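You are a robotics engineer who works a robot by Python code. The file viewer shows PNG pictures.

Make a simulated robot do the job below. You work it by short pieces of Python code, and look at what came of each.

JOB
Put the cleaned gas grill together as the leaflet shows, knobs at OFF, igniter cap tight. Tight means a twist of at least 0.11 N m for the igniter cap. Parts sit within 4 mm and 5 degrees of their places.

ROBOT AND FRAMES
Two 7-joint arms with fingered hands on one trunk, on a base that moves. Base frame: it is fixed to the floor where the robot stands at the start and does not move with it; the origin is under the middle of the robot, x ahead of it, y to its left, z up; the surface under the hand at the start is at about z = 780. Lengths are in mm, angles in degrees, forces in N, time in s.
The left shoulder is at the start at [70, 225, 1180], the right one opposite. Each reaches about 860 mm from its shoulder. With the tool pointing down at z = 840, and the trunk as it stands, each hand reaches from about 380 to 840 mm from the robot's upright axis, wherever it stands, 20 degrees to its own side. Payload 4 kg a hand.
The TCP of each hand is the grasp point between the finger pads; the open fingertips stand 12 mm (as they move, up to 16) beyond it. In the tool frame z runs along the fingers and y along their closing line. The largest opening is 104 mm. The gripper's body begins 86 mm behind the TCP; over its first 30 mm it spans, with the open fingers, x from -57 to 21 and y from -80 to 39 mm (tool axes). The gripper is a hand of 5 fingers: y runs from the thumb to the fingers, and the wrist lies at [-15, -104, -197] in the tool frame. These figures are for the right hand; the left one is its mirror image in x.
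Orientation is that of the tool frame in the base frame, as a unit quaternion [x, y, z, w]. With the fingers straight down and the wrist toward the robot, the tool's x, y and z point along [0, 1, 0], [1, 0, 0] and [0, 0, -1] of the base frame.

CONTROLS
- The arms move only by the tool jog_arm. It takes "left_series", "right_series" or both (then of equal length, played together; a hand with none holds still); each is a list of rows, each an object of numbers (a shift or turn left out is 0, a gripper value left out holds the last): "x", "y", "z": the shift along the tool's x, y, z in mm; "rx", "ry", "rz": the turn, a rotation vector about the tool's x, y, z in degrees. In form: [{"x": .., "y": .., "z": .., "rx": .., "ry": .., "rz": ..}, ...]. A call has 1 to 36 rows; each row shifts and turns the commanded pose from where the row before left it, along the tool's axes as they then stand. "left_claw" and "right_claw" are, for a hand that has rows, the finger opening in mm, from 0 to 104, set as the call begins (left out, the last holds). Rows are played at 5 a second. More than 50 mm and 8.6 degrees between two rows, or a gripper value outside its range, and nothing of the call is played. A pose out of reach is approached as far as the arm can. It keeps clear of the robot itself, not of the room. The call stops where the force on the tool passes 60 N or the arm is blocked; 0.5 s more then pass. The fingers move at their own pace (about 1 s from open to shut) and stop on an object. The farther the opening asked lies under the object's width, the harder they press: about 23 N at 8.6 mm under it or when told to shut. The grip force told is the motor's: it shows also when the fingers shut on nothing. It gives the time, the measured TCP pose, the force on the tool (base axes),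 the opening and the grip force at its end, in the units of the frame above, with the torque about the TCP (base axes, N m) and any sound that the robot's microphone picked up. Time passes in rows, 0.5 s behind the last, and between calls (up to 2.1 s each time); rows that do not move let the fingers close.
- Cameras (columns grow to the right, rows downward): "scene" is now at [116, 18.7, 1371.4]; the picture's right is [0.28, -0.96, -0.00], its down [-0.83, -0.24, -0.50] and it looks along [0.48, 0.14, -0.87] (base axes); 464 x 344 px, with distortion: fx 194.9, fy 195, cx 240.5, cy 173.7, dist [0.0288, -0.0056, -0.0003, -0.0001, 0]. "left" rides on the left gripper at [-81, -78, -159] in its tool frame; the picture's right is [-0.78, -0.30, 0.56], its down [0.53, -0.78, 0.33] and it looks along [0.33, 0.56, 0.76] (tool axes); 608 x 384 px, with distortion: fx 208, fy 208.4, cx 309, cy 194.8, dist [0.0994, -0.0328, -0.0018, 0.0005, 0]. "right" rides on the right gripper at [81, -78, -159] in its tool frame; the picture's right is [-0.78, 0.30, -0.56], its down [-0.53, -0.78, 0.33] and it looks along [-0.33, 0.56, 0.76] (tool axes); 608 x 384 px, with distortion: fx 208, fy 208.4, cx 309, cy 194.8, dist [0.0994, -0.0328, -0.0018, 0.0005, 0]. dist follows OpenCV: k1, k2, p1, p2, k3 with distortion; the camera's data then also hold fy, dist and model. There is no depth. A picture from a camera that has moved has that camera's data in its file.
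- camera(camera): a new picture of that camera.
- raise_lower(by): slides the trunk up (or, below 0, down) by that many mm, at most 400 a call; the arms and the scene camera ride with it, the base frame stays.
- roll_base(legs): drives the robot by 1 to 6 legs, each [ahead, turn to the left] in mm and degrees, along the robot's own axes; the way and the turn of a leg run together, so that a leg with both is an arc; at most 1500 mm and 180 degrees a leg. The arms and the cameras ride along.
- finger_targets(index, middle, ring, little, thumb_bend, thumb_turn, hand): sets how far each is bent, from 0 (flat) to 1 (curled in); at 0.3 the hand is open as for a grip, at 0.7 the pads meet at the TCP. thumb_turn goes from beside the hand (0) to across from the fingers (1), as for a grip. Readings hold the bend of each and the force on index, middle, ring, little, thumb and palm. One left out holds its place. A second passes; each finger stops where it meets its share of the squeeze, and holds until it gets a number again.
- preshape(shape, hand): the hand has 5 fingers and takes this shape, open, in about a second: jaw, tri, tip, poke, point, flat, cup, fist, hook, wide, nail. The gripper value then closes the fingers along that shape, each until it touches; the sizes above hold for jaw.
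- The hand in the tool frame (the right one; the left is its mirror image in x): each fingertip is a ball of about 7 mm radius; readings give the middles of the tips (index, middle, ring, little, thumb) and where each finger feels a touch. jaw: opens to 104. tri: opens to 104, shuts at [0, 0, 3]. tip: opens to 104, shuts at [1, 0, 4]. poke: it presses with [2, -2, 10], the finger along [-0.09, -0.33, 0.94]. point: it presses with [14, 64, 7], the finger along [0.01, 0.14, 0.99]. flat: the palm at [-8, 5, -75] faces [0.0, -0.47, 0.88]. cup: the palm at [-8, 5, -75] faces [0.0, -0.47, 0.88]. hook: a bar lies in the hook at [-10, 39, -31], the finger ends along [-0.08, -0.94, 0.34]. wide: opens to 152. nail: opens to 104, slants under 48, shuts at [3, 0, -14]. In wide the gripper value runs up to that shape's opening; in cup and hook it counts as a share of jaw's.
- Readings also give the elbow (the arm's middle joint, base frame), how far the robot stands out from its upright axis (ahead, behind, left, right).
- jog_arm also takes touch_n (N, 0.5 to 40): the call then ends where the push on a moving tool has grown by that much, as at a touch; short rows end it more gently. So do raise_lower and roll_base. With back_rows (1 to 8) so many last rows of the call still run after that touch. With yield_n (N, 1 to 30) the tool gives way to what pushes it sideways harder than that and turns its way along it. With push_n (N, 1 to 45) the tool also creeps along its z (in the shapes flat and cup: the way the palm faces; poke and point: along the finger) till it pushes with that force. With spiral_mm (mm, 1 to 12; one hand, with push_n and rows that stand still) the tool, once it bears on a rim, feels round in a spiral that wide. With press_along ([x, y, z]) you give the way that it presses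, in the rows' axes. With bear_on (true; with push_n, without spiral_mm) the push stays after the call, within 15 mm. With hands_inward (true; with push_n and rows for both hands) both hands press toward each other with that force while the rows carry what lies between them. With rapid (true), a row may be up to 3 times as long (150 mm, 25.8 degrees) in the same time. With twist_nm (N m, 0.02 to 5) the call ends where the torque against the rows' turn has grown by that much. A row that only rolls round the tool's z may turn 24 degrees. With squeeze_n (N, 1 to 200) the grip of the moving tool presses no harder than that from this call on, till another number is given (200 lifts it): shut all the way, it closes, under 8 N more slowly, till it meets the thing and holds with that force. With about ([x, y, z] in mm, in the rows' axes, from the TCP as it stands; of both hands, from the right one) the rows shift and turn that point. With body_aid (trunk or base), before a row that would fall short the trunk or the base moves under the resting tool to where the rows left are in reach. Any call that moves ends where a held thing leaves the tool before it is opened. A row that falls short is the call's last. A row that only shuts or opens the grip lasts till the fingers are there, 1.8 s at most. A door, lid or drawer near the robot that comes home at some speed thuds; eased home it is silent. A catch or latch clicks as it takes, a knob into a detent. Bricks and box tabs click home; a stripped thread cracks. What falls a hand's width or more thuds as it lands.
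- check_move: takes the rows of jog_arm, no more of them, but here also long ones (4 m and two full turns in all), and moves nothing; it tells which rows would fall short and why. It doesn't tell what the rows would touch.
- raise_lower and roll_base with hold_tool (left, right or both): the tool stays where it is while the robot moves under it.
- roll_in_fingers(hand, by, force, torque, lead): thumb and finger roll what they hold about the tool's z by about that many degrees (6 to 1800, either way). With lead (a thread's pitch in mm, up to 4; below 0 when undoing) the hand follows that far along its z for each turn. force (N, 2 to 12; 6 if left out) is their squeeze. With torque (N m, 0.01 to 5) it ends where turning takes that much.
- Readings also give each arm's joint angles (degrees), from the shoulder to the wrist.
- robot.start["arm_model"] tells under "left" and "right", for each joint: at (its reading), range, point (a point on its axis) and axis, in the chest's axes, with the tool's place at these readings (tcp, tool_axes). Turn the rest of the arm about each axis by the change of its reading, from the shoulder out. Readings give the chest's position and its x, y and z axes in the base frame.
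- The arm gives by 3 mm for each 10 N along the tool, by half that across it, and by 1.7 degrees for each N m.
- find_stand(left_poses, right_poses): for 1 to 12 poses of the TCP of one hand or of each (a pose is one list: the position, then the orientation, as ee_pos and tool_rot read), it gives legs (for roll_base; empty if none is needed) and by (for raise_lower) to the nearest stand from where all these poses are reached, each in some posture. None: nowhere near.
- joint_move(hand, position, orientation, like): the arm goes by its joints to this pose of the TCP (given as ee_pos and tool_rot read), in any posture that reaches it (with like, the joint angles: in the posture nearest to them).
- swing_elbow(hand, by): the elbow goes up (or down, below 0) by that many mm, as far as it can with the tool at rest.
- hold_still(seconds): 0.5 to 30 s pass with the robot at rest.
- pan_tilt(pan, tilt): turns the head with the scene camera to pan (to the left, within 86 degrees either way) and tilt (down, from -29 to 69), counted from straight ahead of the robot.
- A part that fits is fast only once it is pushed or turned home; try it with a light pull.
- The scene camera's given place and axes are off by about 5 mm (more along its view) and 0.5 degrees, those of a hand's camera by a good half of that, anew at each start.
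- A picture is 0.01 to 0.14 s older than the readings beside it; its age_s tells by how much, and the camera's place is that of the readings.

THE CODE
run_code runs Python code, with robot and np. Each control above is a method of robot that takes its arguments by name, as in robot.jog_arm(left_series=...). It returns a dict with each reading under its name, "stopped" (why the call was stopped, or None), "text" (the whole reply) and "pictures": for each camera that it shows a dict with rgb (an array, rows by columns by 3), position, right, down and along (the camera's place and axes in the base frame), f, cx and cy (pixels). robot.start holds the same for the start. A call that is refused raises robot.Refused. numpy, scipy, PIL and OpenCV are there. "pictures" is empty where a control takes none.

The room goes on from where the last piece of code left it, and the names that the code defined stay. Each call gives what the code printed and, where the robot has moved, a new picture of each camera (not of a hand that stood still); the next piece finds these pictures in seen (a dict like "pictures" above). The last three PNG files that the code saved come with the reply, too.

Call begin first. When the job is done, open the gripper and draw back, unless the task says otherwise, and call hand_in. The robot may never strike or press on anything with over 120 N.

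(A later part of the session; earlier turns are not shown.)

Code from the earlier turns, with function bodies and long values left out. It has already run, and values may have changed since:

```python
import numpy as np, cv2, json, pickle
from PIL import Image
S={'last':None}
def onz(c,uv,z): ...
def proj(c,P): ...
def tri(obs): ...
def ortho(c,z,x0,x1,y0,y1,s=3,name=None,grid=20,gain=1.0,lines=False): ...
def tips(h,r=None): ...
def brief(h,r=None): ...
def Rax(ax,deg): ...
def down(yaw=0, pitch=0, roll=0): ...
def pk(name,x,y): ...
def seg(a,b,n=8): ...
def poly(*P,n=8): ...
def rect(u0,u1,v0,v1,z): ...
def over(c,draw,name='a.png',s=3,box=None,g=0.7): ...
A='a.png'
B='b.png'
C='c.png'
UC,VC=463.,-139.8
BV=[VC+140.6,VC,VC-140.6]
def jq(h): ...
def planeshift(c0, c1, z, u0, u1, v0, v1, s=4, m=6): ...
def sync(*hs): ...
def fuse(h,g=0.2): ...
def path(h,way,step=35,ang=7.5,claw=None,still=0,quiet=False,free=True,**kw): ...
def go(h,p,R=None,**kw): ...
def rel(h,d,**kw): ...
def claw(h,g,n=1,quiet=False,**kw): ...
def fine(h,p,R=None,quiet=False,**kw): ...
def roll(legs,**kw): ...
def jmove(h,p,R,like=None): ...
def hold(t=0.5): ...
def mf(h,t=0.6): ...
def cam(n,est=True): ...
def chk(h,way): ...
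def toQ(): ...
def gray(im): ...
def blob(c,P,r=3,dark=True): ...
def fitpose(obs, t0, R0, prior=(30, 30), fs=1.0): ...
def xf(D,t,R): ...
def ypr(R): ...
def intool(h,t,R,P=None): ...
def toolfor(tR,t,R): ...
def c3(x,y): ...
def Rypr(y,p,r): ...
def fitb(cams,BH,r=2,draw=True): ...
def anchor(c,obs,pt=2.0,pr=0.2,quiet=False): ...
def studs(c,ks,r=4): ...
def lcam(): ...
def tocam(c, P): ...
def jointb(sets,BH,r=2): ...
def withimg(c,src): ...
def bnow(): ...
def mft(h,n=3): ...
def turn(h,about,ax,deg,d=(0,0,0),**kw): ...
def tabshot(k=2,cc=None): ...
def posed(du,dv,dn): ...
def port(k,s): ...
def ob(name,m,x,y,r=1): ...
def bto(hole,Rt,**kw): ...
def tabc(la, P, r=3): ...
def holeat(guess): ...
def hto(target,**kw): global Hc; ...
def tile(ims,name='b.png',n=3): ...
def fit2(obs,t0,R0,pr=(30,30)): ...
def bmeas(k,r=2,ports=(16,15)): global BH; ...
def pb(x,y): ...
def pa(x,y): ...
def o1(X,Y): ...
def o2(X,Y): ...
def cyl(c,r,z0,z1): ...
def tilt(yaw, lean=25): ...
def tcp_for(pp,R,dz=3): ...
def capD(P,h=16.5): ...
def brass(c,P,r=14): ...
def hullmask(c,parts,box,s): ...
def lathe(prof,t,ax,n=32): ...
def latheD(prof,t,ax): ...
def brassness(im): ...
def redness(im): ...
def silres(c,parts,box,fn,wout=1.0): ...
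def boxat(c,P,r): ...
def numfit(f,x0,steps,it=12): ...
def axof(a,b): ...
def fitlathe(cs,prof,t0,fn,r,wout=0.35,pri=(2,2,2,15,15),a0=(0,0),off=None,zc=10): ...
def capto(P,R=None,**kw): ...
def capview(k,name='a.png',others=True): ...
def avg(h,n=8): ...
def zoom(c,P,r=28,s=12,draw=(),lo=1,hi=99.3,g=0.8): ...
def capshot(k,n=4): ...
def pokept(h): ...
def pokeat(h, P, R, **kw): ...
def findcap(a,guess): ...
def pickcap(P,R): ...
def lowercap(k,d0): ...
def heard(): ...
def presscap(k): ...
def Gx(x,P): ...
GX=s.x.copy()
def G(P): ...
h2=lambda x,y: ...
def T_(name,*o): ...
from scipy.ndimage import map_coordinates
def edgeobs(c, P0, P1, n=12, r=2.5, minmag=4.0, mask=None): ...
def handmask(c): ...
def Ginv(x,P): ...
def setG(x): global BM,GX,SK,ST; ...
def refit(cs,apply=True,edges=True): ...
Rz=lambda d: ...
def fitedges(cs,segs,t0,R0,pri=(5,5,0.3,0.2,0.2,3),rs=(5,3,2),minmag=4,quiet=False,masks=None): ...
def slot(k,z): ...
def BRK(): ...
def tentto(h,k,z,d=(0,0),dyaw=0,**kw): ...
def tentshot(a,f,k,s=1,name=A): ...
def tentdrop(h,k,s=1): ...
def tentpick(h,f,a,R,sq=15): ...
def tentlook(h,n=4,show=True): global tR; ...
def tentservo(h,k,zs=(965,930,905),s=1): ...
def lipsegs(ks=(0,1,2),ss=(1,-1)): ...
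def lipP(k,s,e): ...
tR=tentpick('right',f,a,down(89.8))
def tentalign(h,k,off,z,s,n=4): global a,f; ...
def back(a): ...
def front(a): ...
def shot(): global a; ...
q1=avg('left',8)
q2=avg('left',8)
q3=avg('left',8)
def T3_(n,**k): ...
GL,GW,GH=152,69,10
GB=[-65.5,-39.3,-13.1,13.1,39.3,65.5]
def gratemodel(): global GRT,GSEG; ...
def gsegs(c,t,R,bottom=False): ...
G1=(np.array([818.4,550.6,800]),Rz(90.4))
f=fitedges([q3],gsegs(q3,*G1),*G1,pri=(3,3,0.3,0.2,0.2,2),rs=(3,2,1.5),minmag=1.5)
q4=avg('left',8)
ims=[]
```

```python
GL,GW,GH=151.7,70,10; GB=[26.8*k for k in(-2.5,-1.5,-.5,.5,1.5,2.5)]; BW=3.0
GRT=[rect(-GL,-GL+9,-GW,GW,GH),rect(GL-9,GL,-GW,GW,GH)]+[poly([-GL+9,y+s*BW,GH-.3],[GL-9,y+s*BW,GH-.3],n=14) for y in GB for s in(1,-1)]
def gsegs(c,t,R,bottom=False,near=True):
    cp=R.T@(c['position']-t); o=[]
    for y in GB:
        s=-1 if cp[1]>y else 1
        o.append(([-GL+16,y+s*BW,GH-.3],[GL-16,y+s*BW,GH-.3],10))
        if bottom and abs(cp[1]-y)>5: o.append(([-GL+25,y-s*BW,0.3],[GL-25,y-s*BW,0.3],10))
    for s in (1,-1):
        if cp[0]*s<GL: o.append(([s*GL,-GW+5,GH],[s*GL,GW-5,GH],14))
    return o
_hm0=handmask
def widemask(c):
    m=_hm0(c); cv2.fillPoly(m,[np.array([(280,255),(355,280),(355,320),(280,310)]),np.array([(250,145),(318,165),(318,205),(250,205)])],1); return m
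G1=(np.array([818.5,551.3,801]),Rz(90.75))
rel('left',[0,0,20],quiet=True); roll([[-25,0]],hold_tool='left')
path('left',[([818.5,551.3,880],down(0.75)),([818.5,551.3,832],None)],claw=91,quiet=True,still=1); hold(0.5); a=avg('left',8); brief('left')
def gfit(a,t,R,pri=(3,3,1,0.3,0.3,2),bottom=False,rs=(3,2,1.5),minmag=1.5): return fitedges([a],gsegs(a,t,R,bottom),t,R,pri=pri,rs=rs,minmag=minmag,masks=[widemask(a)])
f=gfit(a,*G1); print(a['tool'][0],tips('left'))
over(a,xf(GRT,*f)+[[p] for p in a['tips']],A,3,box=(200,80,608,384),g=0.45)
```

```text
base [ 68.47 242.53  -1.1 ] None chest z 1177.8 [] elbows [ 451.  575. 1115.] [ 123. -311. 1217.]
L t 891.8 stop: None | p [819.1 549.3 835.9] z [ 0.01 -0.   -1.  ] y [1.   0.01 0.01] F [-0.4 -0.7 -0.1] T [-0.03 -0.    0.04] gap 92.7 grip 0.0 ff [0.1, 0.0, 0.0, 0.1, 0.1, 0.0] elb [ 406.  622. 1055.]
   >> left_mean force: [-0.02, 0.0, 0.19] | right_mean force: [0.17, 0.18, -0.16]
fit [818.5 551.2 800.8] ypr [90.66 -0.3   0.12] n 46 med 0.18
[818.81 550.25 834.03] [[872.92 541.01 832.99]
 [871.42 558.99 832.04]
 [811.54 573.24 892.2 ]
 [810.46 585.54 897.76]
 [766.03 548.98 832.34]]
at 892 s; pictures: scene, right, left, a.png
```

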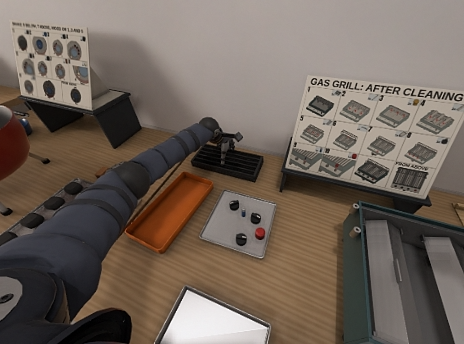

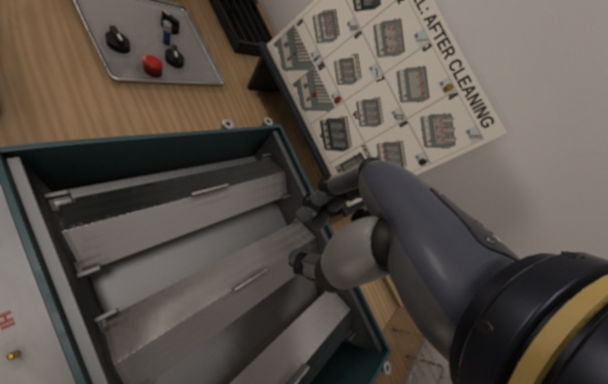

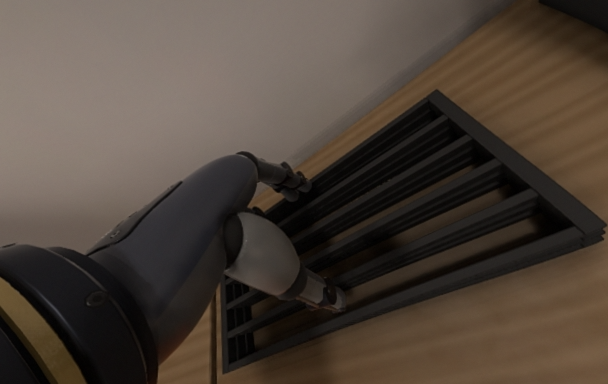

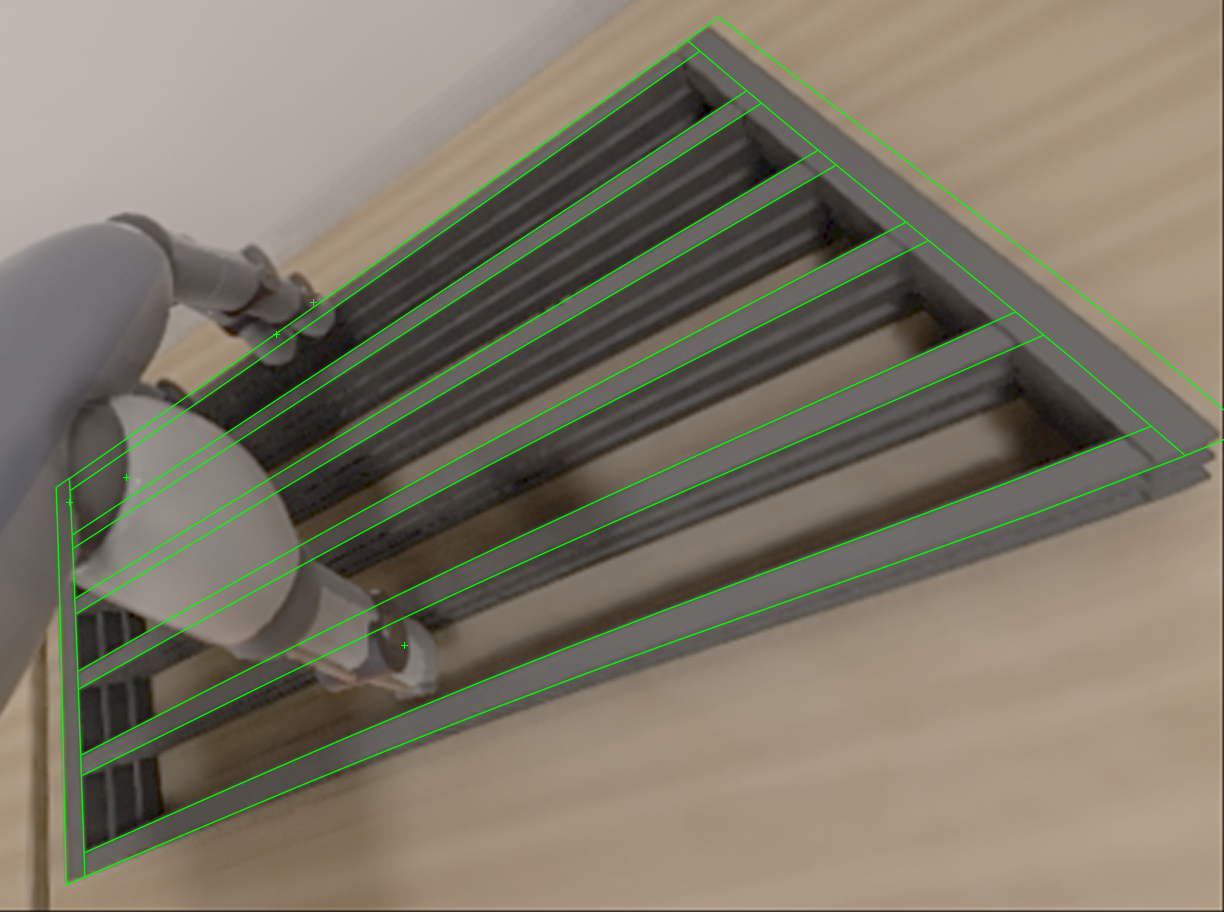

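```python
def gfit(a,t,R,pri=(3,3,1,0.3,0.3,2),bottom=False,rs=(3,2,1.5),minmag=1.5,big=8,quiet=False):
    m=[widemask(a)]
    if big:
        sg=gsegs(a,t,R); cp=R.T@(a['position']-t); out=[s for s in sg if abs(s[0][0])==GL or abs(s[0][1])>=GW-0.5]
        t,R=fitedges([a],out,t,R,pri=(4,4,0.5,0.2,0.2,1.5),rs=(big,4),minmag=4,masks=m,quiet=True)
    return fitedges([a],gsegs(a,t,R,bottom),t,R,pri=pri,rs=rs,minmag=minmag,masks=m,quiet=quiet)
f=gfit(a,*G1); print(a['tool'][0]); over(a,xf(GRT,*f),A,3,box=(200,80,608,384),g=0.45)
for c in (q1,q2,q4): gfit(c,*G1)
```

```text
fit [818.7 553.9 799.7] ypr [90.65  0.04  0.03] n 55 med 0.1
[818.81 550.25 834.03]
fit [818.6 550.1 803. ] ypr [90.69 -0.03 -0.04] n 55 med 0.15
fit [816.8 551.8 802.6] ypr [90.65 -0.04  0.05] n 57 med 0.1
fit [819.7 552.2 801.6] ypr [90.67 -0.02 -0.06] n 50 med 0.13
at 892 s; pictures: a.png
```

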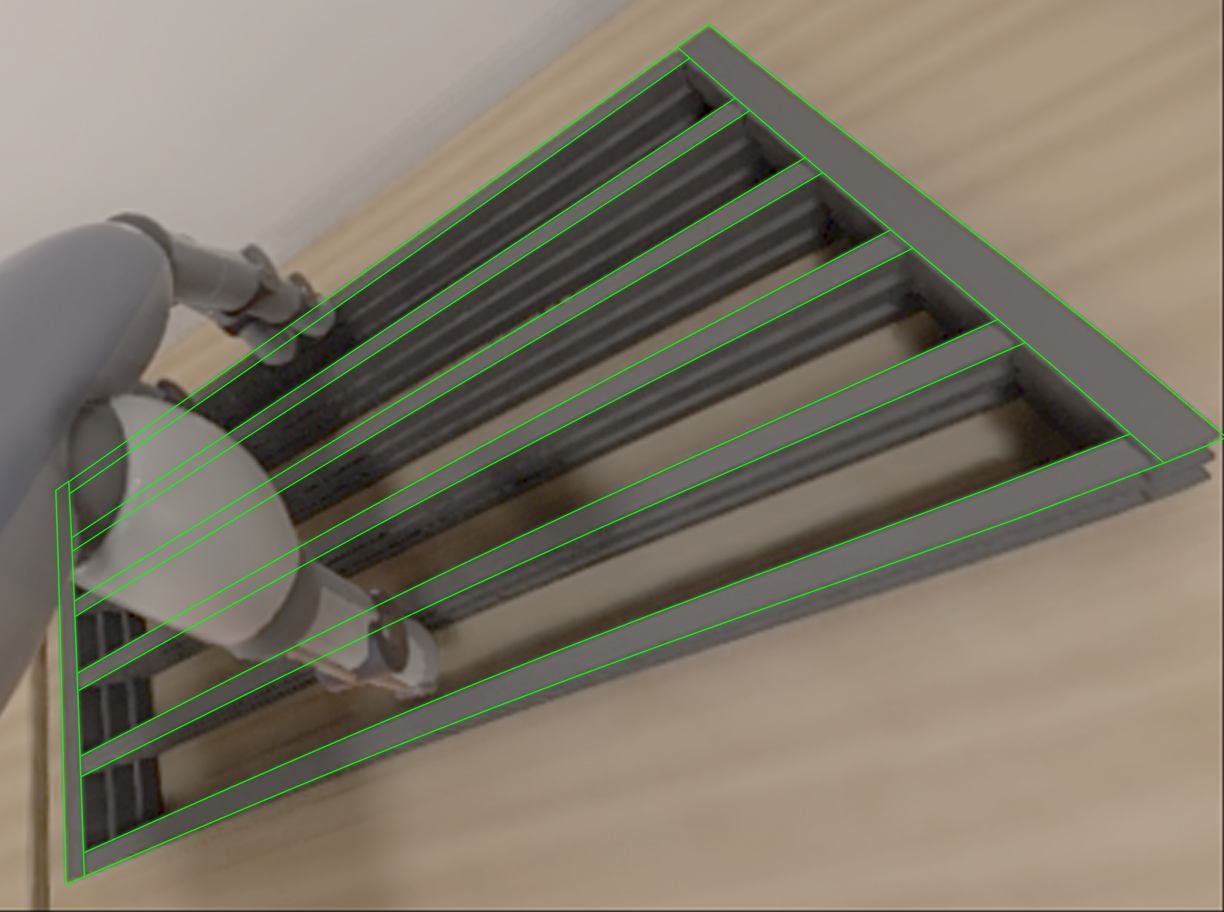

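```python
d=f[0]-a['tool'][0]
rel('left',[d[0],d[1],-10],quiet=True,free=False)
r=rel('left',[0,0,d[2]+10+8.5],step=3,touch_n=2.5,free=False,still=1); print(tips('left')[[0,1,4]])
a=avg('left',6); f2=gfit(a,*f); print(f2[0]-a['tool'][0]); over(a,xf(GRT,*f2),A,3,box=(200,80,608,384),g=0.45)
```

```text
L t 894.7 stop: None | p [817.8 554.7 808.4] z [ 0.01 -0.   -1.  ] y [1.   0.01 0.01] F [1.3 0.  0.5] T [-0.01 -0.01 -0.02] gap 92.8 grip 0.0 ff [0.6, 0.2, 0.1, 0.1, 0.5, 0.0] elb [ 405.  617. 1044.]
   >> left_touch: [[-8.9, 45.3, -4.9], -, -, -, [-3.8, -60.5, 1.1]] | left joints allow a turn about the tool's z of: [30.0, -60.0]
[[871.6  546.44 805.41]
 [870.1  564.43 804.49]
 [764.7  554.42 804.9 ]]
fit [817.9 551.  801.8] ypr [90.57 -0.23  0.16] n 47 med 0.1
[-0.32 -3.61 -5.75]
at 895 s; pictures: scene, left, a.png
```

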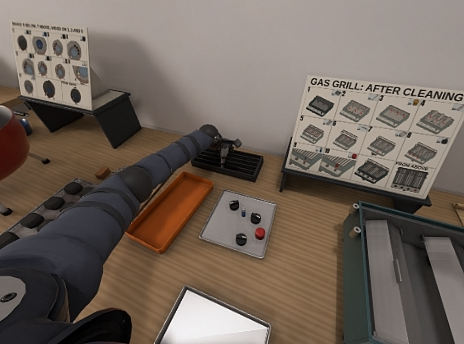

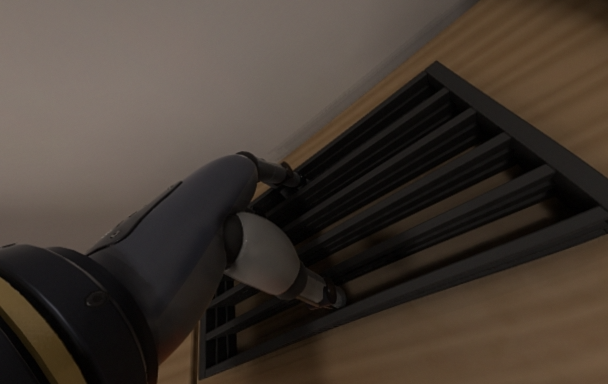

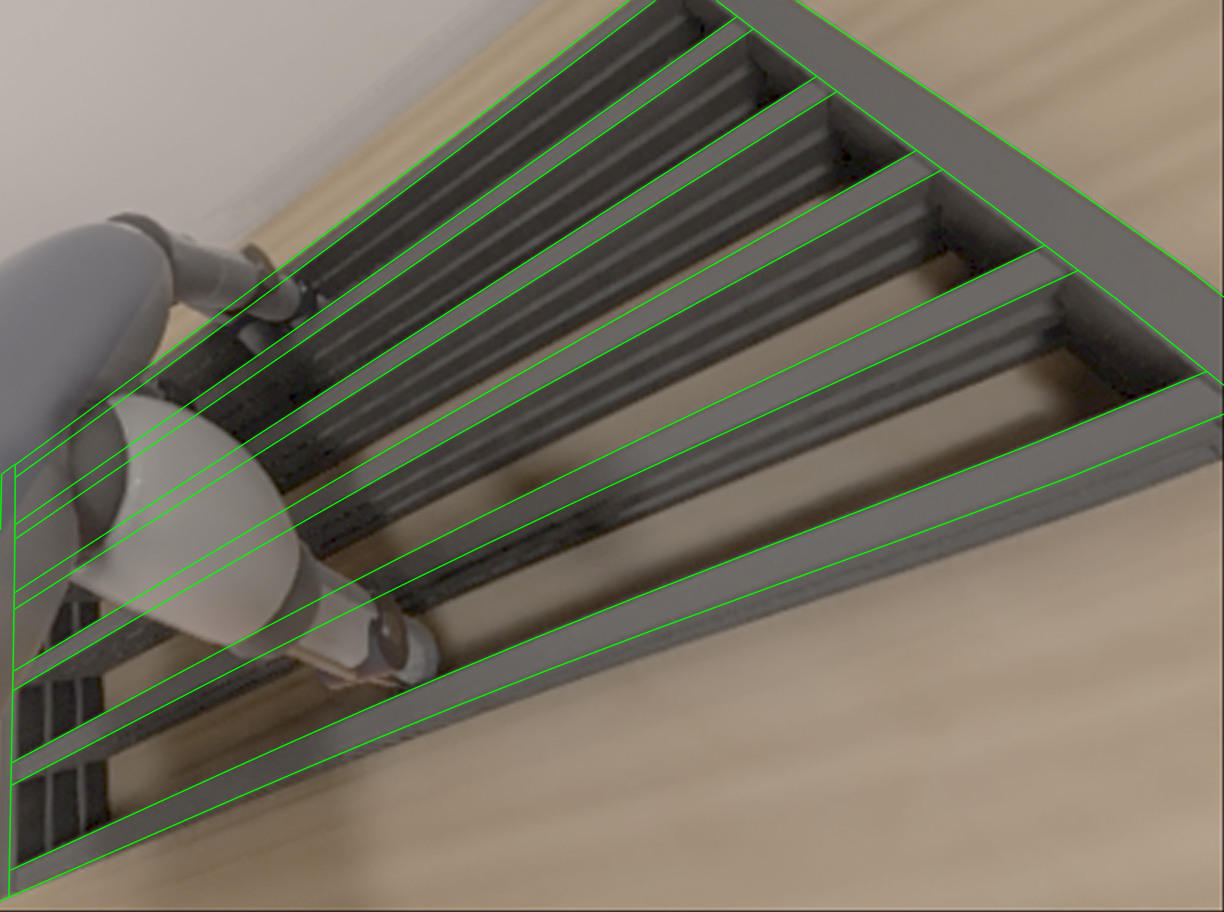

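```python
rel('left',[2,-3,2.5],quiet=True,free=False,still=1); a=avg('left',4); f2=gfit(a,*f2); print(f2[0]-a['tool'][0])
claw('left',70,6,squeeze_n=200)
rel('left',[0,0,6],step=2,free=False); mft('left',1)
rel('left',[0,0,12],step=3,free=False); mft('left',2)
a=avg('left',6); p,R=a['tool']; f=gfit(a,p+[0,0,-8],f2[1],pri=(3,3,3,2,2,2),bottom=True); print(f[0]-p); over(a,xf(GRT,*f),A,3,box=(200,40,608,384),g=0.45)
```

```text
fit [820.2 551.5 803.8] ypr [90.6  -0.26  0.12] n 49 med 0.13
[ 0.4  -0.08 -5.39]
L t 897.2 stop: None | p [818.8 551.8 808.8] z [ 0.01 -0.   -1.  ] y [1.   0.01 0.01] F [1.9 0.8 0.5] T [-0.01  0.01  0.01] gap 86.5 grip 23.1 ff [10.7, 10.9, 0.0, 0.1, 21.1, 0.0] elb [ 409.  613. 1048.]
   >> left_mean force: [0.22, -0.08, 0.02] | left_touch: [[-8.6, 42.9, 2.9], [9.2, 42.8, 4.0], -, -, [-0.6, -41.9, 1.1]] | right_mean force: [0.2, -0.15, 0.07] | left joints allow a turn about the tool's z of: [30.0, -60.0]
L t 898.0 stop: None | p [817.7 552.4 810.8] z [-0. -0. -1.] y [ 1.    0.01 -0.  ] F [ 0.6 -0.1 -8.9] T [-0.01 -0.08  0.01] gap 86.9 grip 23.1 ff [10.6, 10.8, 0.0, 0.1, 21.2, 0.1] elb [ 407.  614. 1045.]
   >> left_touch: [[-8.8, 42.4, 2.2], [9.0, 43.2, 3.1], -, -, [-1.7, -43.5, 0.5]] | left joints allow a turn about the tool's z of: [30.0, -60.0]
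  F [  0.1   -0.05 -10.06] T [-0.    0.03 -0.03] p [818.6 551.9 810.7] cmd [820.5 551.6 815.4]
L t 900.5 stop: None | p [817.4 551.4 828.6] z [ 0. -0. -1.] y [1.   0.01 0.  ] F [  0.6  -0.2 -10.5] T [ 0.    0.02 -0.02] gap 86.9 grip 22.5 ff [10.6, 10.6, 0.0, 0.0, 21.3, 0.0] elb [ 408.  622. 1053.]
   >> left_touch: [[-9.0, 43.2, 3.1], [8.8, 43.0, 4.0], -, -, [-1.3, -43.4, 1.2]] | left joints allow a turn about the tool's z of: [30.0, -60.0]
  F [ 0.06  0.06 -9.94] T [-0.01 -0.02  0.01] p [818.2 552.2 829.2] cmd [820.5 551.6 827.4]
fit [819.5 551.2 818.4] ypr [90.46 -0.46  0.43] n 82 med 0.14
[-0.06 -0.62 -9.77]
at 902 s; pictures: scene, left, a.png
```

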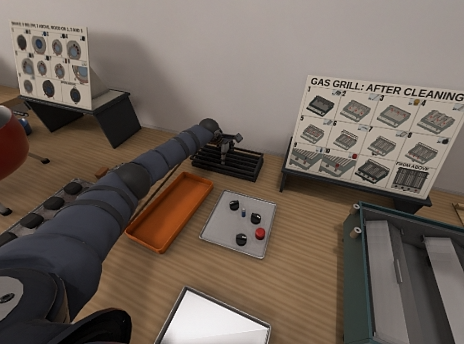

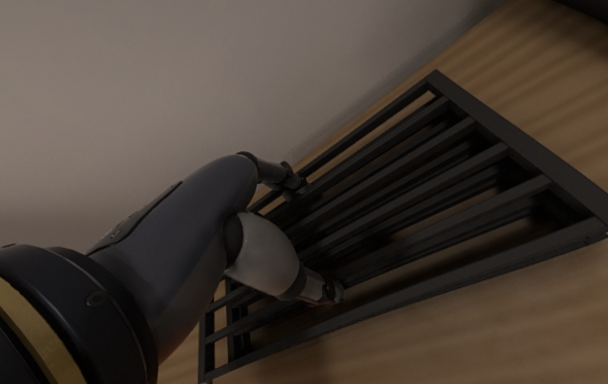

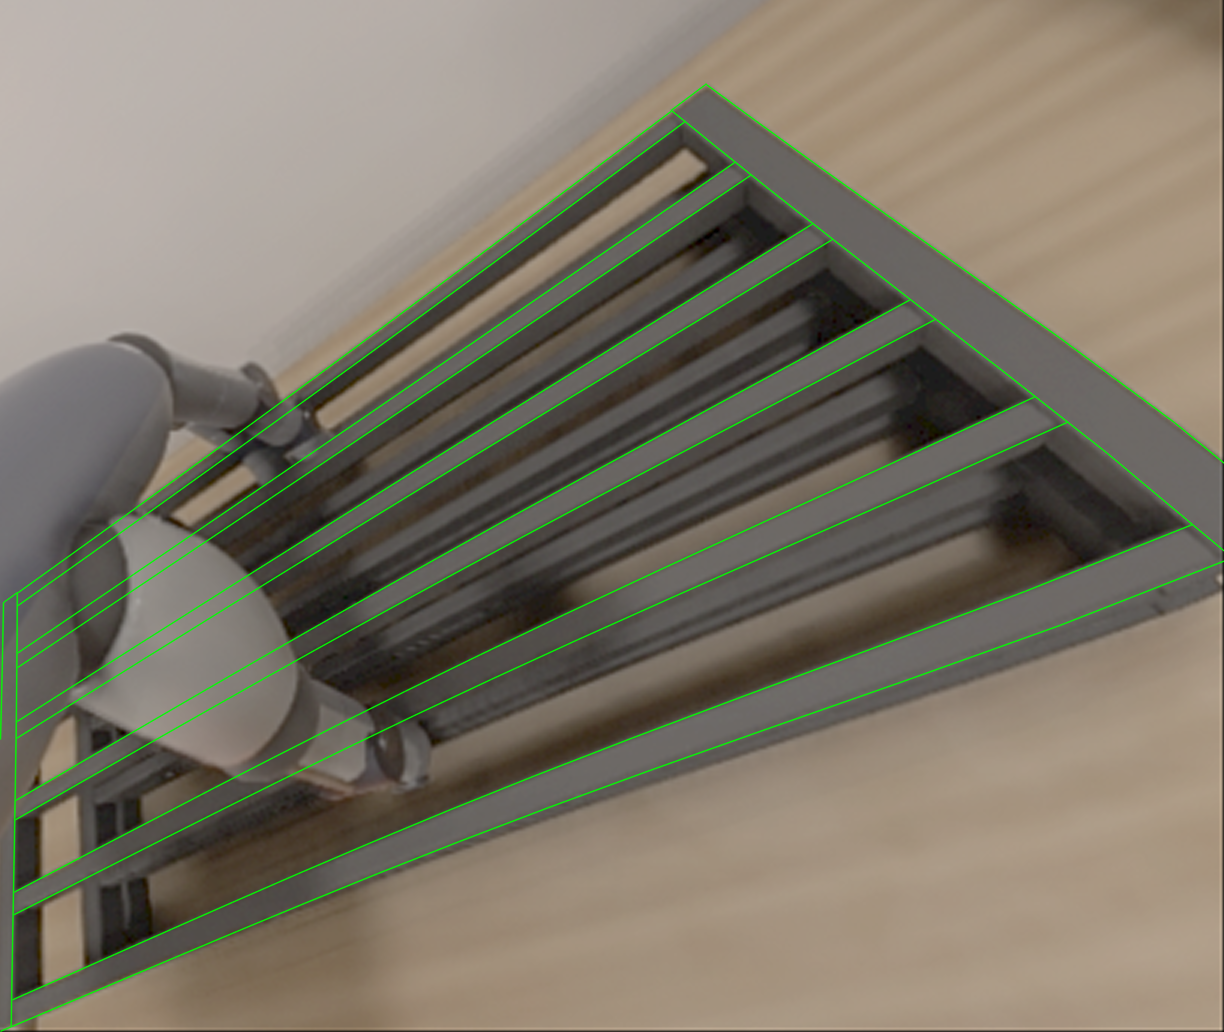

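```python
def inhand(h='left',n=4,bottom=True,quiet=True):
    global tR
    a=avg(h,n); p,R=a['tool']; f=gfit(a,p+R@tR[0],R@tR[1],pri=(2,2,2,1,1,1),bottom=bottom,big=5,quiet=quiet); tR=intool(h,*f,P=a['tool'])
    print('  inhand',tR[0].round(2),'ypr',ypr(tR[1]@Rax([1,0,0],180)).round(2),'touch',S['last'].get(h+'_touch')); return a,f
tR=intool('left',*f,P=a['tool'])
for i in range(3):
    inhand(); hold(4)
inhand(); print(np.array(S['last']['left_fingertips']))
```

```text
inhand [-0.79  0.05  9.89] ypr [0.24 0.75 0.34] touch [[-9.8, 43.1, 2.3], [8.9, 42.9, 4.5], None, None, [-0.7, -42.9, 1.0]]
  inhand [-0.83 -0.03 10.06] ypr [-0.1  -0.06  0.28] touch [[-8.3, 42.8, 2.6], [9.1, 43.6, 4.9], None, None, [-0.6, -43.1, 0.4]]
  inhand [-1.99  0.45 10.21] ypr [-0.02 -0.42 -0.25] touch [[-9.4, 42.9, 4.8], [9.3, 43.0, 4.4], None, None, [0.3, -43.0, 0.5]]
  inhand [-0.86 -0.16  9.57] ypr [ 0.14 -1.15  0.41] touch [[-9.8, 42.9, 3.5], [8.9, 42.5, 4.3], None, None, [-0.1, -43.4, 0.4]]
[[ -9.2  46.4   4.3]
 [  9.1  47.    5.5]
 [ 24.8  -4.  -65.8]
 [ 37.   -4.8 -71.3]
 [  0.6 -48.2   4.3]]
at 914 s; pictures: scene
```

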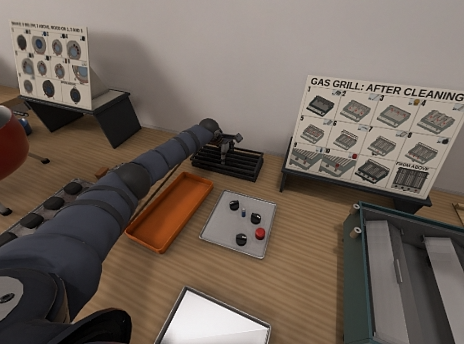

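```python
path('left',[([800,551,900],None),([620,520,1000],down(-15)),([490,460,1000],down(-30))],step=18,ang=3); inhand()
roll([[0,-37]]); brief('left')
GV=[VC+142,VC,VC-142]
def gslot(k,z): return G([463,GV[k],z]),Rz(GX[2])
p,R=toolfor(tR,*gslot(2,985)); chk('left',[(p,R),(p-[0,0,45],R)])
```

```text
L t 919.6 stop: None | p [ 488.3  459.2 1001.2] z [-0.   -0.01 -1.  ] y [ 0.87 -0.5  -0.  ] F [  0.4   0.  -10.1] T [-0.01 -0.02  0.02] gap 84.9 grip 22.7 ff [10.1, 10.4, 0.0, 0.0, 20.6, 0.0] elb [ 241.  783. 1130.]
   >> left_touch: [[-8.5, 43.2, 3.5], [8.8, 43.2, 4.8], -, -, [-1.1, -43.4, 1.8]] | left joints allow a turn about the tool's z of: [210.0, -120.0]
  inhand [-0.43 -0.06 10.28] ypr [-0.2  -1.09  0.57] touch [[-8.5, 43.2, 3.5], [8.8, 43.2, 4.8], None, None, [-1.1, -43.4, 1.8]]
base [ 68.57 241.18 -38.1 ] None chest z 1179.5 ['left_touch: [[-8.4, 43.3, 3.8], [9.1, 43.2, 4.1], -, -, [0.4, -42.4, 1.5]]'] elbows [ 530.  567. 1135.] [-221. -229. 1214.]
L t 921.9 stop: None | p [ 533.1  163.9 1000.8] z [-0. -0. -1.] y [ 0.39 -0.92  0.  ] F [  0.3  -0.1 -10.7] T [-0.01 -0.01  0.01] gap 85.4 grip 22.8 ff [9.8, 10.8, 0.0, 0.0, 20.4, 0.0] elb [ 530.  567. 1135.]
   >> left_touch: [[-8.4, 43.3, 3.8], [9.1, 43.2, 4.1], -, -, [0.4, -42.4, 1.5]]
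every row is in reach
at 922 s; pictures: scene, right, left
```

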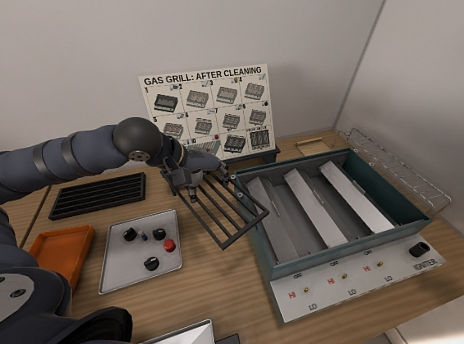

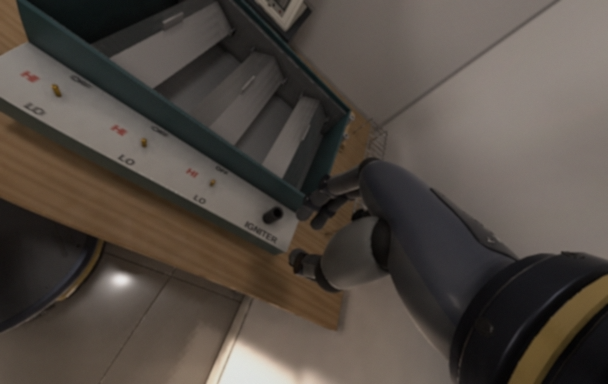

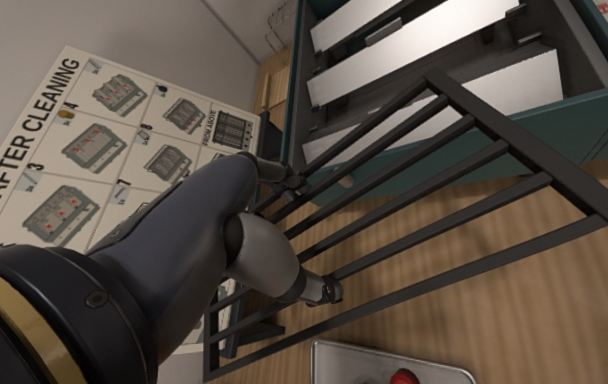

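```python
p,R=toolfor(tR,*gslot(2,990)); go('left',p,R,step=18,ang=3,quiet=True); hold(0.5); a,f=inhand(quiet=False)
p,R=toolfor(tR,*gslot(2,964)); go('left',p,R,step=6,ang=1,touch_n=3); hold(0.5); a,f=inhand(n=8,quiet=False); print(gslot(2,964)[0])
RIM0=[rect(304.5,621.5,VC-218.3,VC+218.3,952),rect(309.5,616.5,VC-213.3,VC+213.3,952),seg([319,VC-213,942],[319,VC+213,942],30),seg([607,VC-213,942],[607,VC+213,942],30)]
def RIM(): return [G(L) for L in RIM0]
over(a,xf(GRT[:2],*f)+RIM(),A,2.6,box=(140,0,608,384),g=0.55); over(a,[],B,2.6,box=(140,0,608,384),g=0.55)
```

```text
fit [ 460.9 -287.5  987.2] ypr [-0.92 -0.08 -0.42] n 85 med 0.13
  inhand [-1.4  -0.   12.44] ypr [-0.39 -1.25  0.07] touch [[-9.7, 43.4, 4.5], [9.0, 42.8, 3.8], None, None, [-1.6, -43.3, 1.7]]
L t 929.5 stop: None | p [ 464.2 -286.8  975.7] z [ 0.02 -0.   -1.  ] y [-0.02 -1.    0.  ] F [ -0.5  -0.3 -10.8] T [0.   0.02 0.01] gap 85.5 grip 23.0 ff [9.8, 10.5, 0.0, 0.0, 20.4, 0.0] elb [ 479.  127. 1154.]
   >> left_touch: [[-9.2, 43.3, 4.2], [8.0, 43.8, 4.0], -, -, [-1.3, -42.6, 2.2]] | left joints allow a turn about the tool's z of: [30.0, -60.0]
fit [ 463.2 -287.   964.5] ypr [-1.18 -0.41  0.25] n 87 med 0.17
  inhand [-0.89 -0.08 11.09] ypr [-0.24 -0.84  0.5 ] touch [[-9.7, 42.2, 3.8], [8.0, 43.0, 4.0], None, None, [0.5, -42.4, 1.2]]
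[ 462.45 -286.57  964.  ]
at 930 s; pictures: scene, left, a.png, b.png
```

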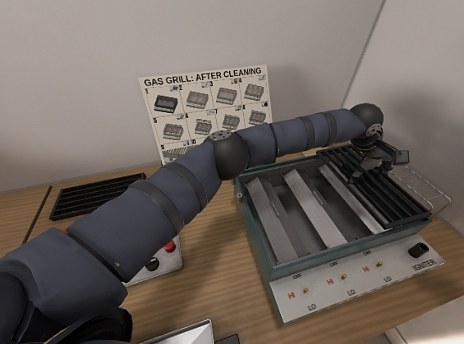

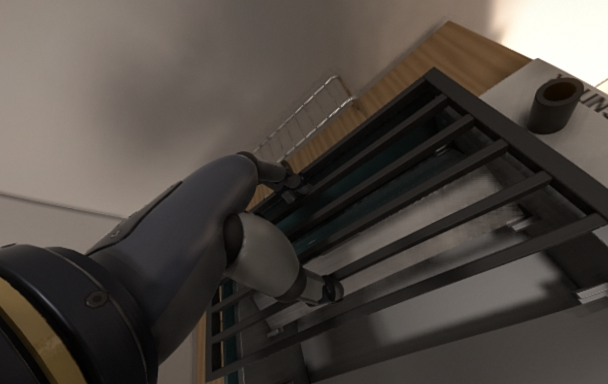

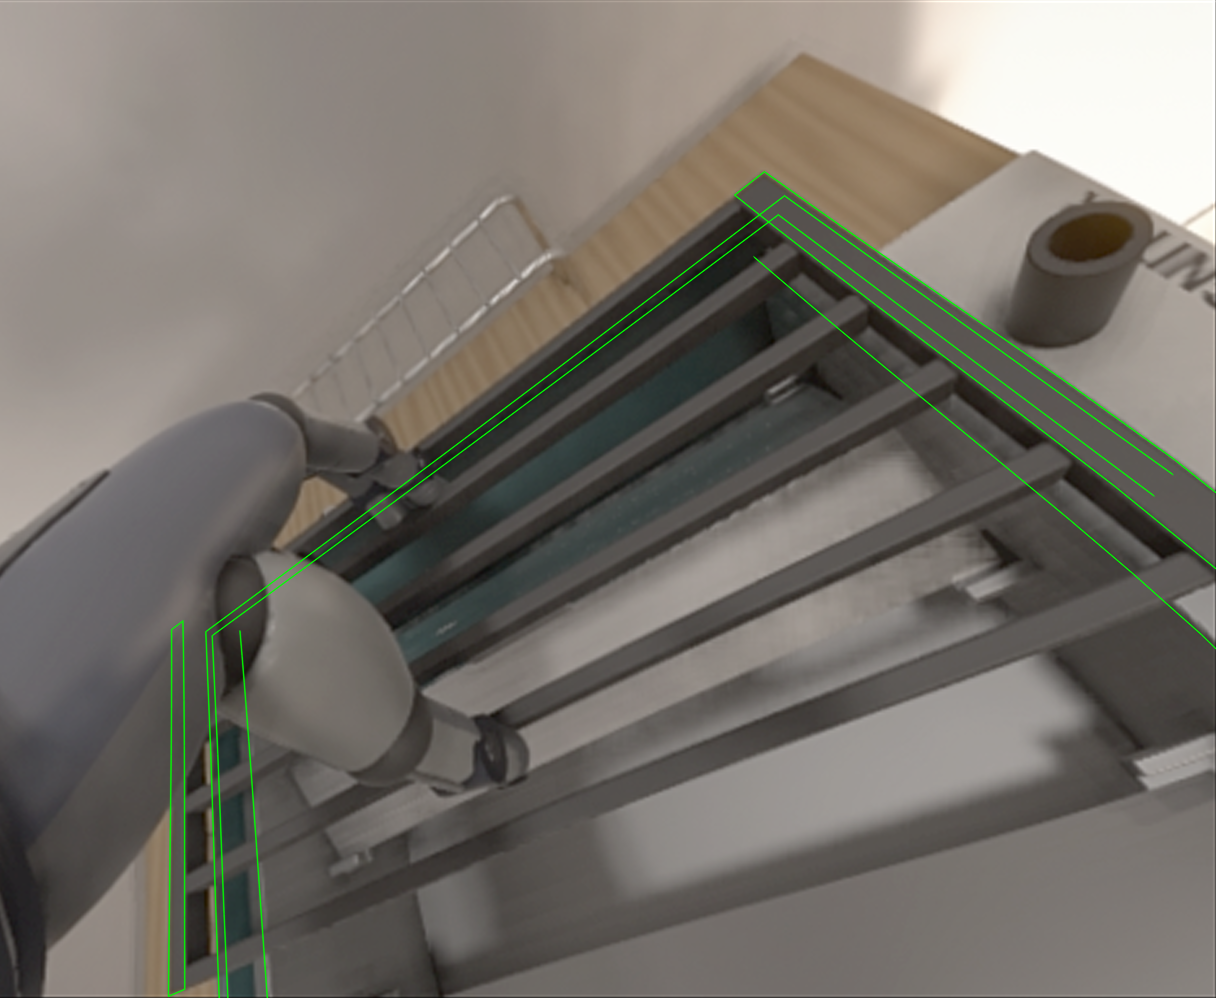

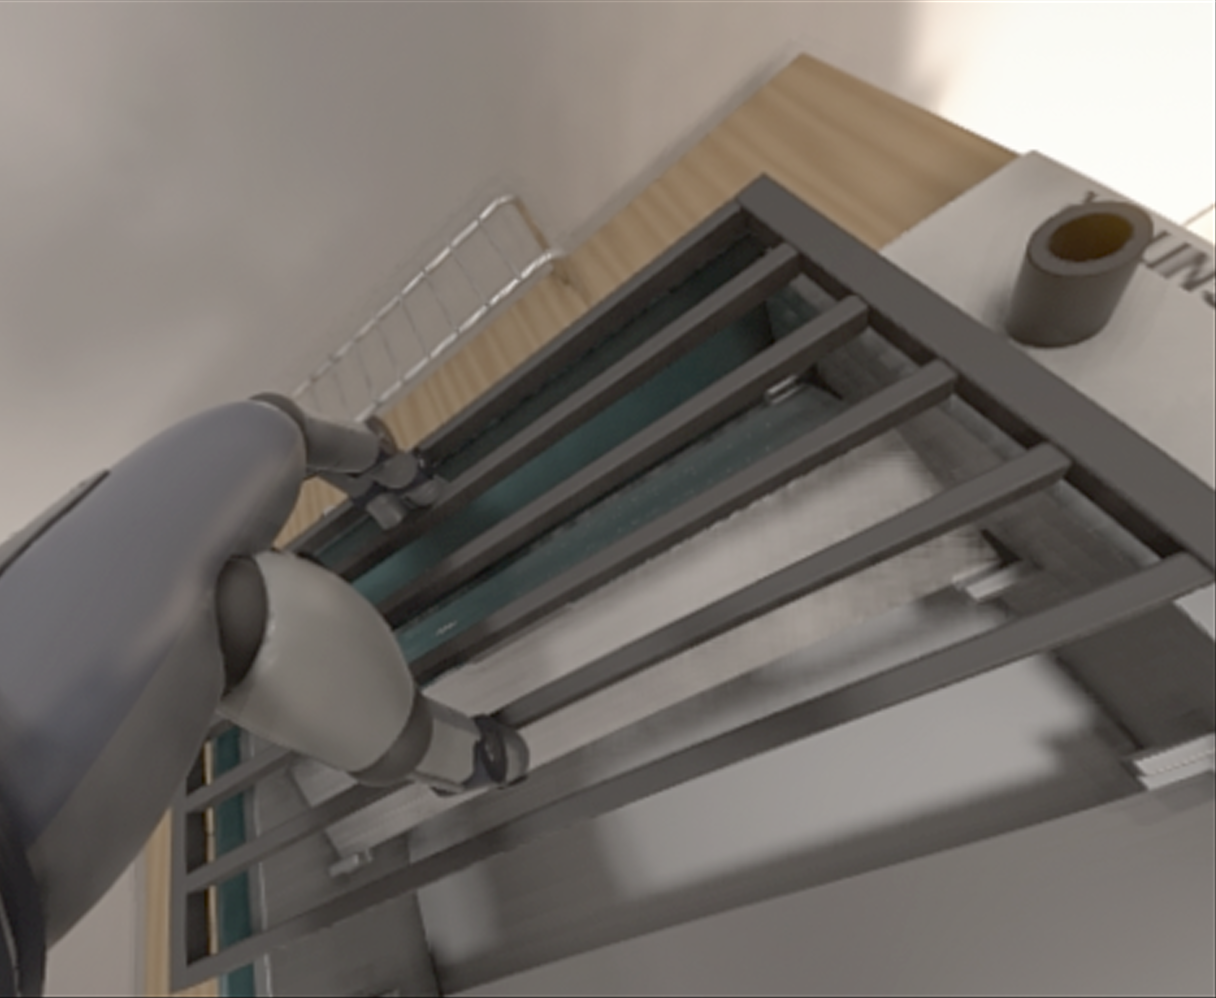

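```python
tile([zoom(a,G([327,BV[2]+45,901]),(30,22),9,BRK()),zoom(a,G([327,BV[1]-45,901]),(30,22),9,BRK()),zoom(a,G([599,BV[2]+45,901]),(30,22),9,BRK()+RIM()),zoom(a,G([327,BV[2]-45,901]),(30,22),9,BRK())],B,2)
rel('left',[-0.5,4,-7],quiet=True,free=False,step=4); a,f=inhand(quiet=False)
r=rel('left',[0,0,-11],step=2,touch_n=3,free=False); F,T=mft('left',1); a,f=inhand(quiet=False)
over(a,xf(GRT[:2],*f)+RIM(),A,2.6,box=(140,0,608,384),g=0.55)
```

```text
fit [ 461.1 -283.3  957.6] ypr [-1.72 -0.9   0.58] n 82 med 0.23
  inhand [-2.56  0.12 11.13] ypr [ 0.3  -0.35  0.7 ] touch [[-10.2, 42.3, 4.3], [9.0, 43.3, 4.8], None, None, [0.4, -42.6, 1.9]]
L t 933.1 stop: None | p [ 464.1 -282.7  959.5] z [ 0.02 -0.   -1.  ] y [-0.02 -1.    0.  ] F [ 0.   0.2 -9.4] T [0.04 0.01 0.02] gap 85.7 grip 22.8 ff [10.3, 10.3, 0.1, 0.1, 20.7, 0.0] elb [ 482.  133. 1152.]
   >> left_touch: [[-9.2, 43.2, 3.8], [9.2, 42.7, 4.5], -, -, [-0.7, -43.0, 1.7]] | left joints allow a turn about the tool's z of: [30.0, -60.0]
  F [ 0.43 -0.29 -9.84] T [ 0.01  0.02 -0.03] p [ 464.  -282.7  959.3] cmd [ 463.2 -282.6  958.3]
fit [ 461.2 -282.6  946.7] ypr [-0.77 -1.21 -0.46] n 86 med 0.21
  inhand [-2.54 -0.07 11.99] ypr [-0.65 -0.05 -0.32] touch [[-8.8, 42.4, 4.5], [9.1, 43.7, 4.8], None, None, [-1.3, -42.6, 2.5]]
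at 934 s; pictures: scene, left, b.png, a.png
```

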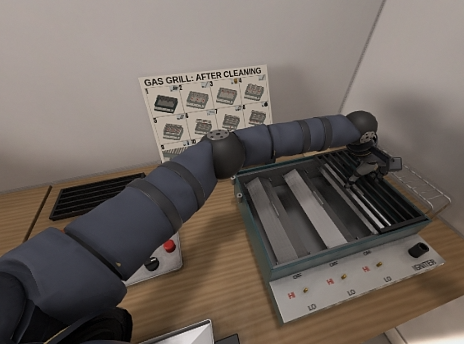

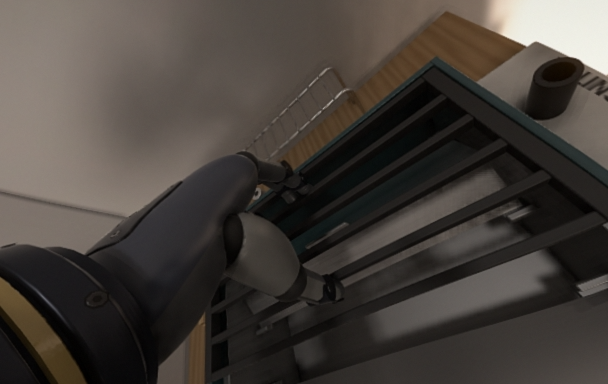

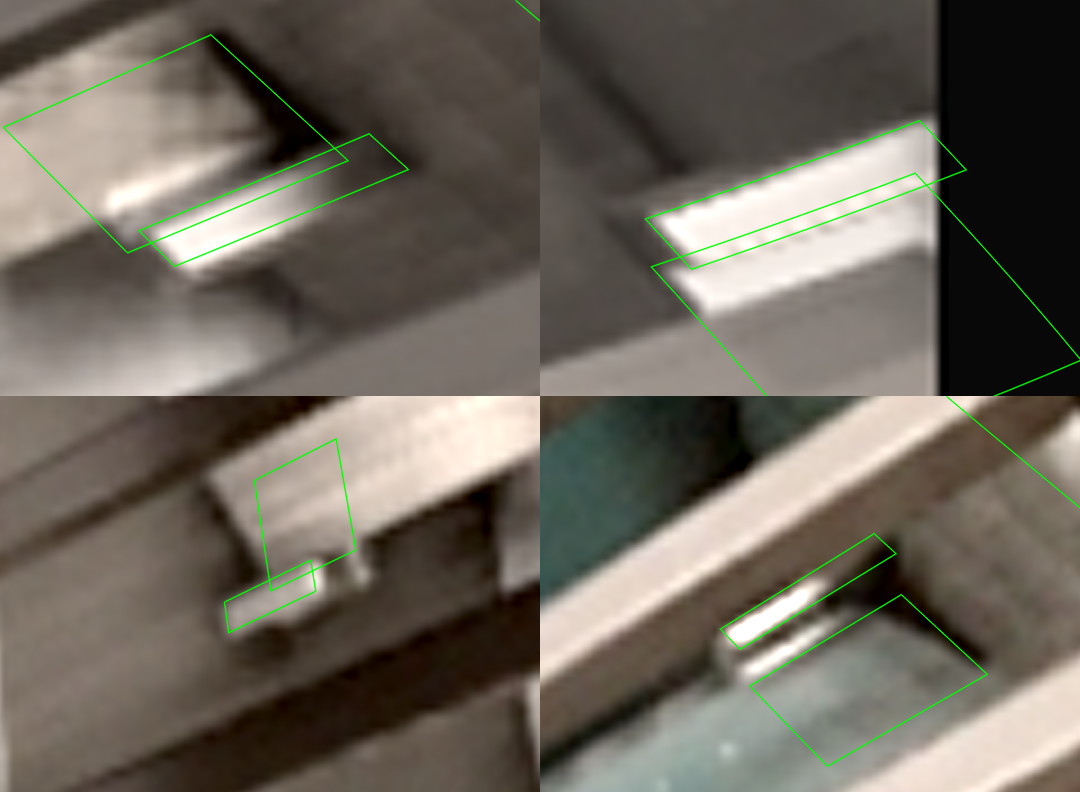

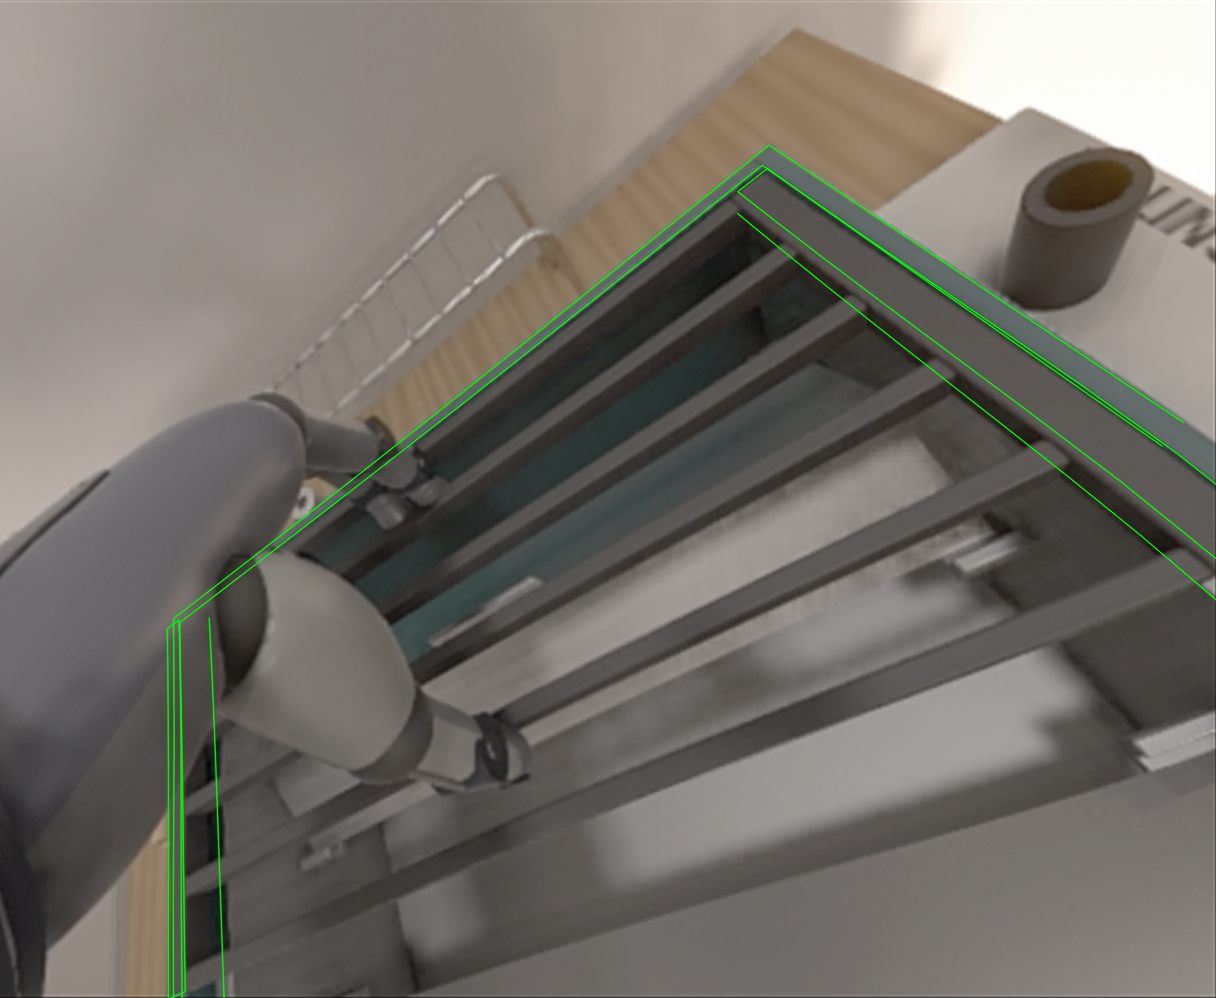

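```python
rel('left',[0.5,-2.5,-1.5],quiet=True,free=False); F,T=mft('left',1)
for i in range(4):
    rel('left',[0,-1,0],quiet=True,free=False); F,T=mft('left',1)
    if F[1]>1.2: break
a,f=inhand(quiet=False)
rel('left',[0,0.8,0],quiet=True,free=False)
for i in range(7):
    rel('left',[0,0,-1.6],quiet=True,free=False); F,T=mft('left',1)
    if F[2]>-1: break
a,f=inhand(quiet=False); print(gslot(2,942)[0])
over(a,[],A,2.6,box=(140,0,608,384),g=0.55)
```

```text
F [ -0.11   0.53 -10.41] T [ 0.   -0.04 -0.02] p [ 463.4 -284.6  956.9] cmd [ 463.7 -285.1  956.8]
  F [ -0.09  -0.24 -10.48] T [-0.04  0.03  0.03] p [ 464.3 -285.9  955.9] cmd [ 463.7 -286.1  956.8]
  F [-0.39 -0.01 -9.88] T [ 0.03  0.03 -0.01] p [ 464.5 -287.2  956.1] cmd [ 463.7 -287.1  956.8]
  F [ -0.3   -0.3  -10.07] T [-0.06  0.04 -0.01] p [ 463.7 -287.4  957. ] cmd [ 463.7 -288.1  956.8]
  F [ -0.15  -0.08 -10.35] T [ 0.04 -0.03  0.01] p [ 463.7 -289.2  957.5] cmd [ 463.7 -289.1  956.8]
fit [ 459.1 -285.3  947.1] ypr [ 0.2  -2.63 -1.12] n 69 med 0.61
  inhand [-4.98 -3.82  9.92] ypr [-1.61  1.38 -0.96] touch [[-9.1, 43.3, 2.6], [9.2, 42.8, 3.4], None, None, [0.3, -43.7, 2.7]]
  F [  0.1    0.06 -10.02] T [-0.03 -0.01 -0.04] p [ 462.8 -289.   954.8] cmd [ 463.7 -288.3  955.2]
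  F [ -0.1   -0.03 -10.11] T [-0.01  0.05 -0.01] p [ 464.2 -288.   953.6] cmd [ 463.7 -288.3  953.6]
  F [ 0.15  0.4  -9.55] T [-0.04  0.07  0.  ] p [ 464.5 -288.2  951.8] cmd [ 463.7 -288.3  952. ]
  F [ 0.19 -0.67 -6.73] T [-0.11  0.05  0.04] p [ 464.6 -288.6  951.8] cmd [ 463.7 -288.3  950.4]
  F [ 1.32  0.67 -2.52] T [-0.16  0.03  0.11] p [ 464.4 -288.8  951.5] cmd [ 463.7 -288.3  948.8]
  F [ 1.72 -1.78 -0.23] T [-0.18  0.04  0.11] p [ 464.2 -288.5  951.3] cmd [ 463.7 -288.3  947.2]
fit [ 459.  -288.7  940.2] ypr [-0.6  -2.07 -1.11] n 82 med 0.29
  inhand [-5.48  0.24 10.99] ypr [-0.93  0.83 -0.85] touch [[-9.2, 42.8, 5.6], [9.1, 42.6, 4.3], None, None, [0.0, -43.3, 2.0]]
[ 462.45 -286.57  942.  ]
at 945 s; pictures: scene, left, a.png
```

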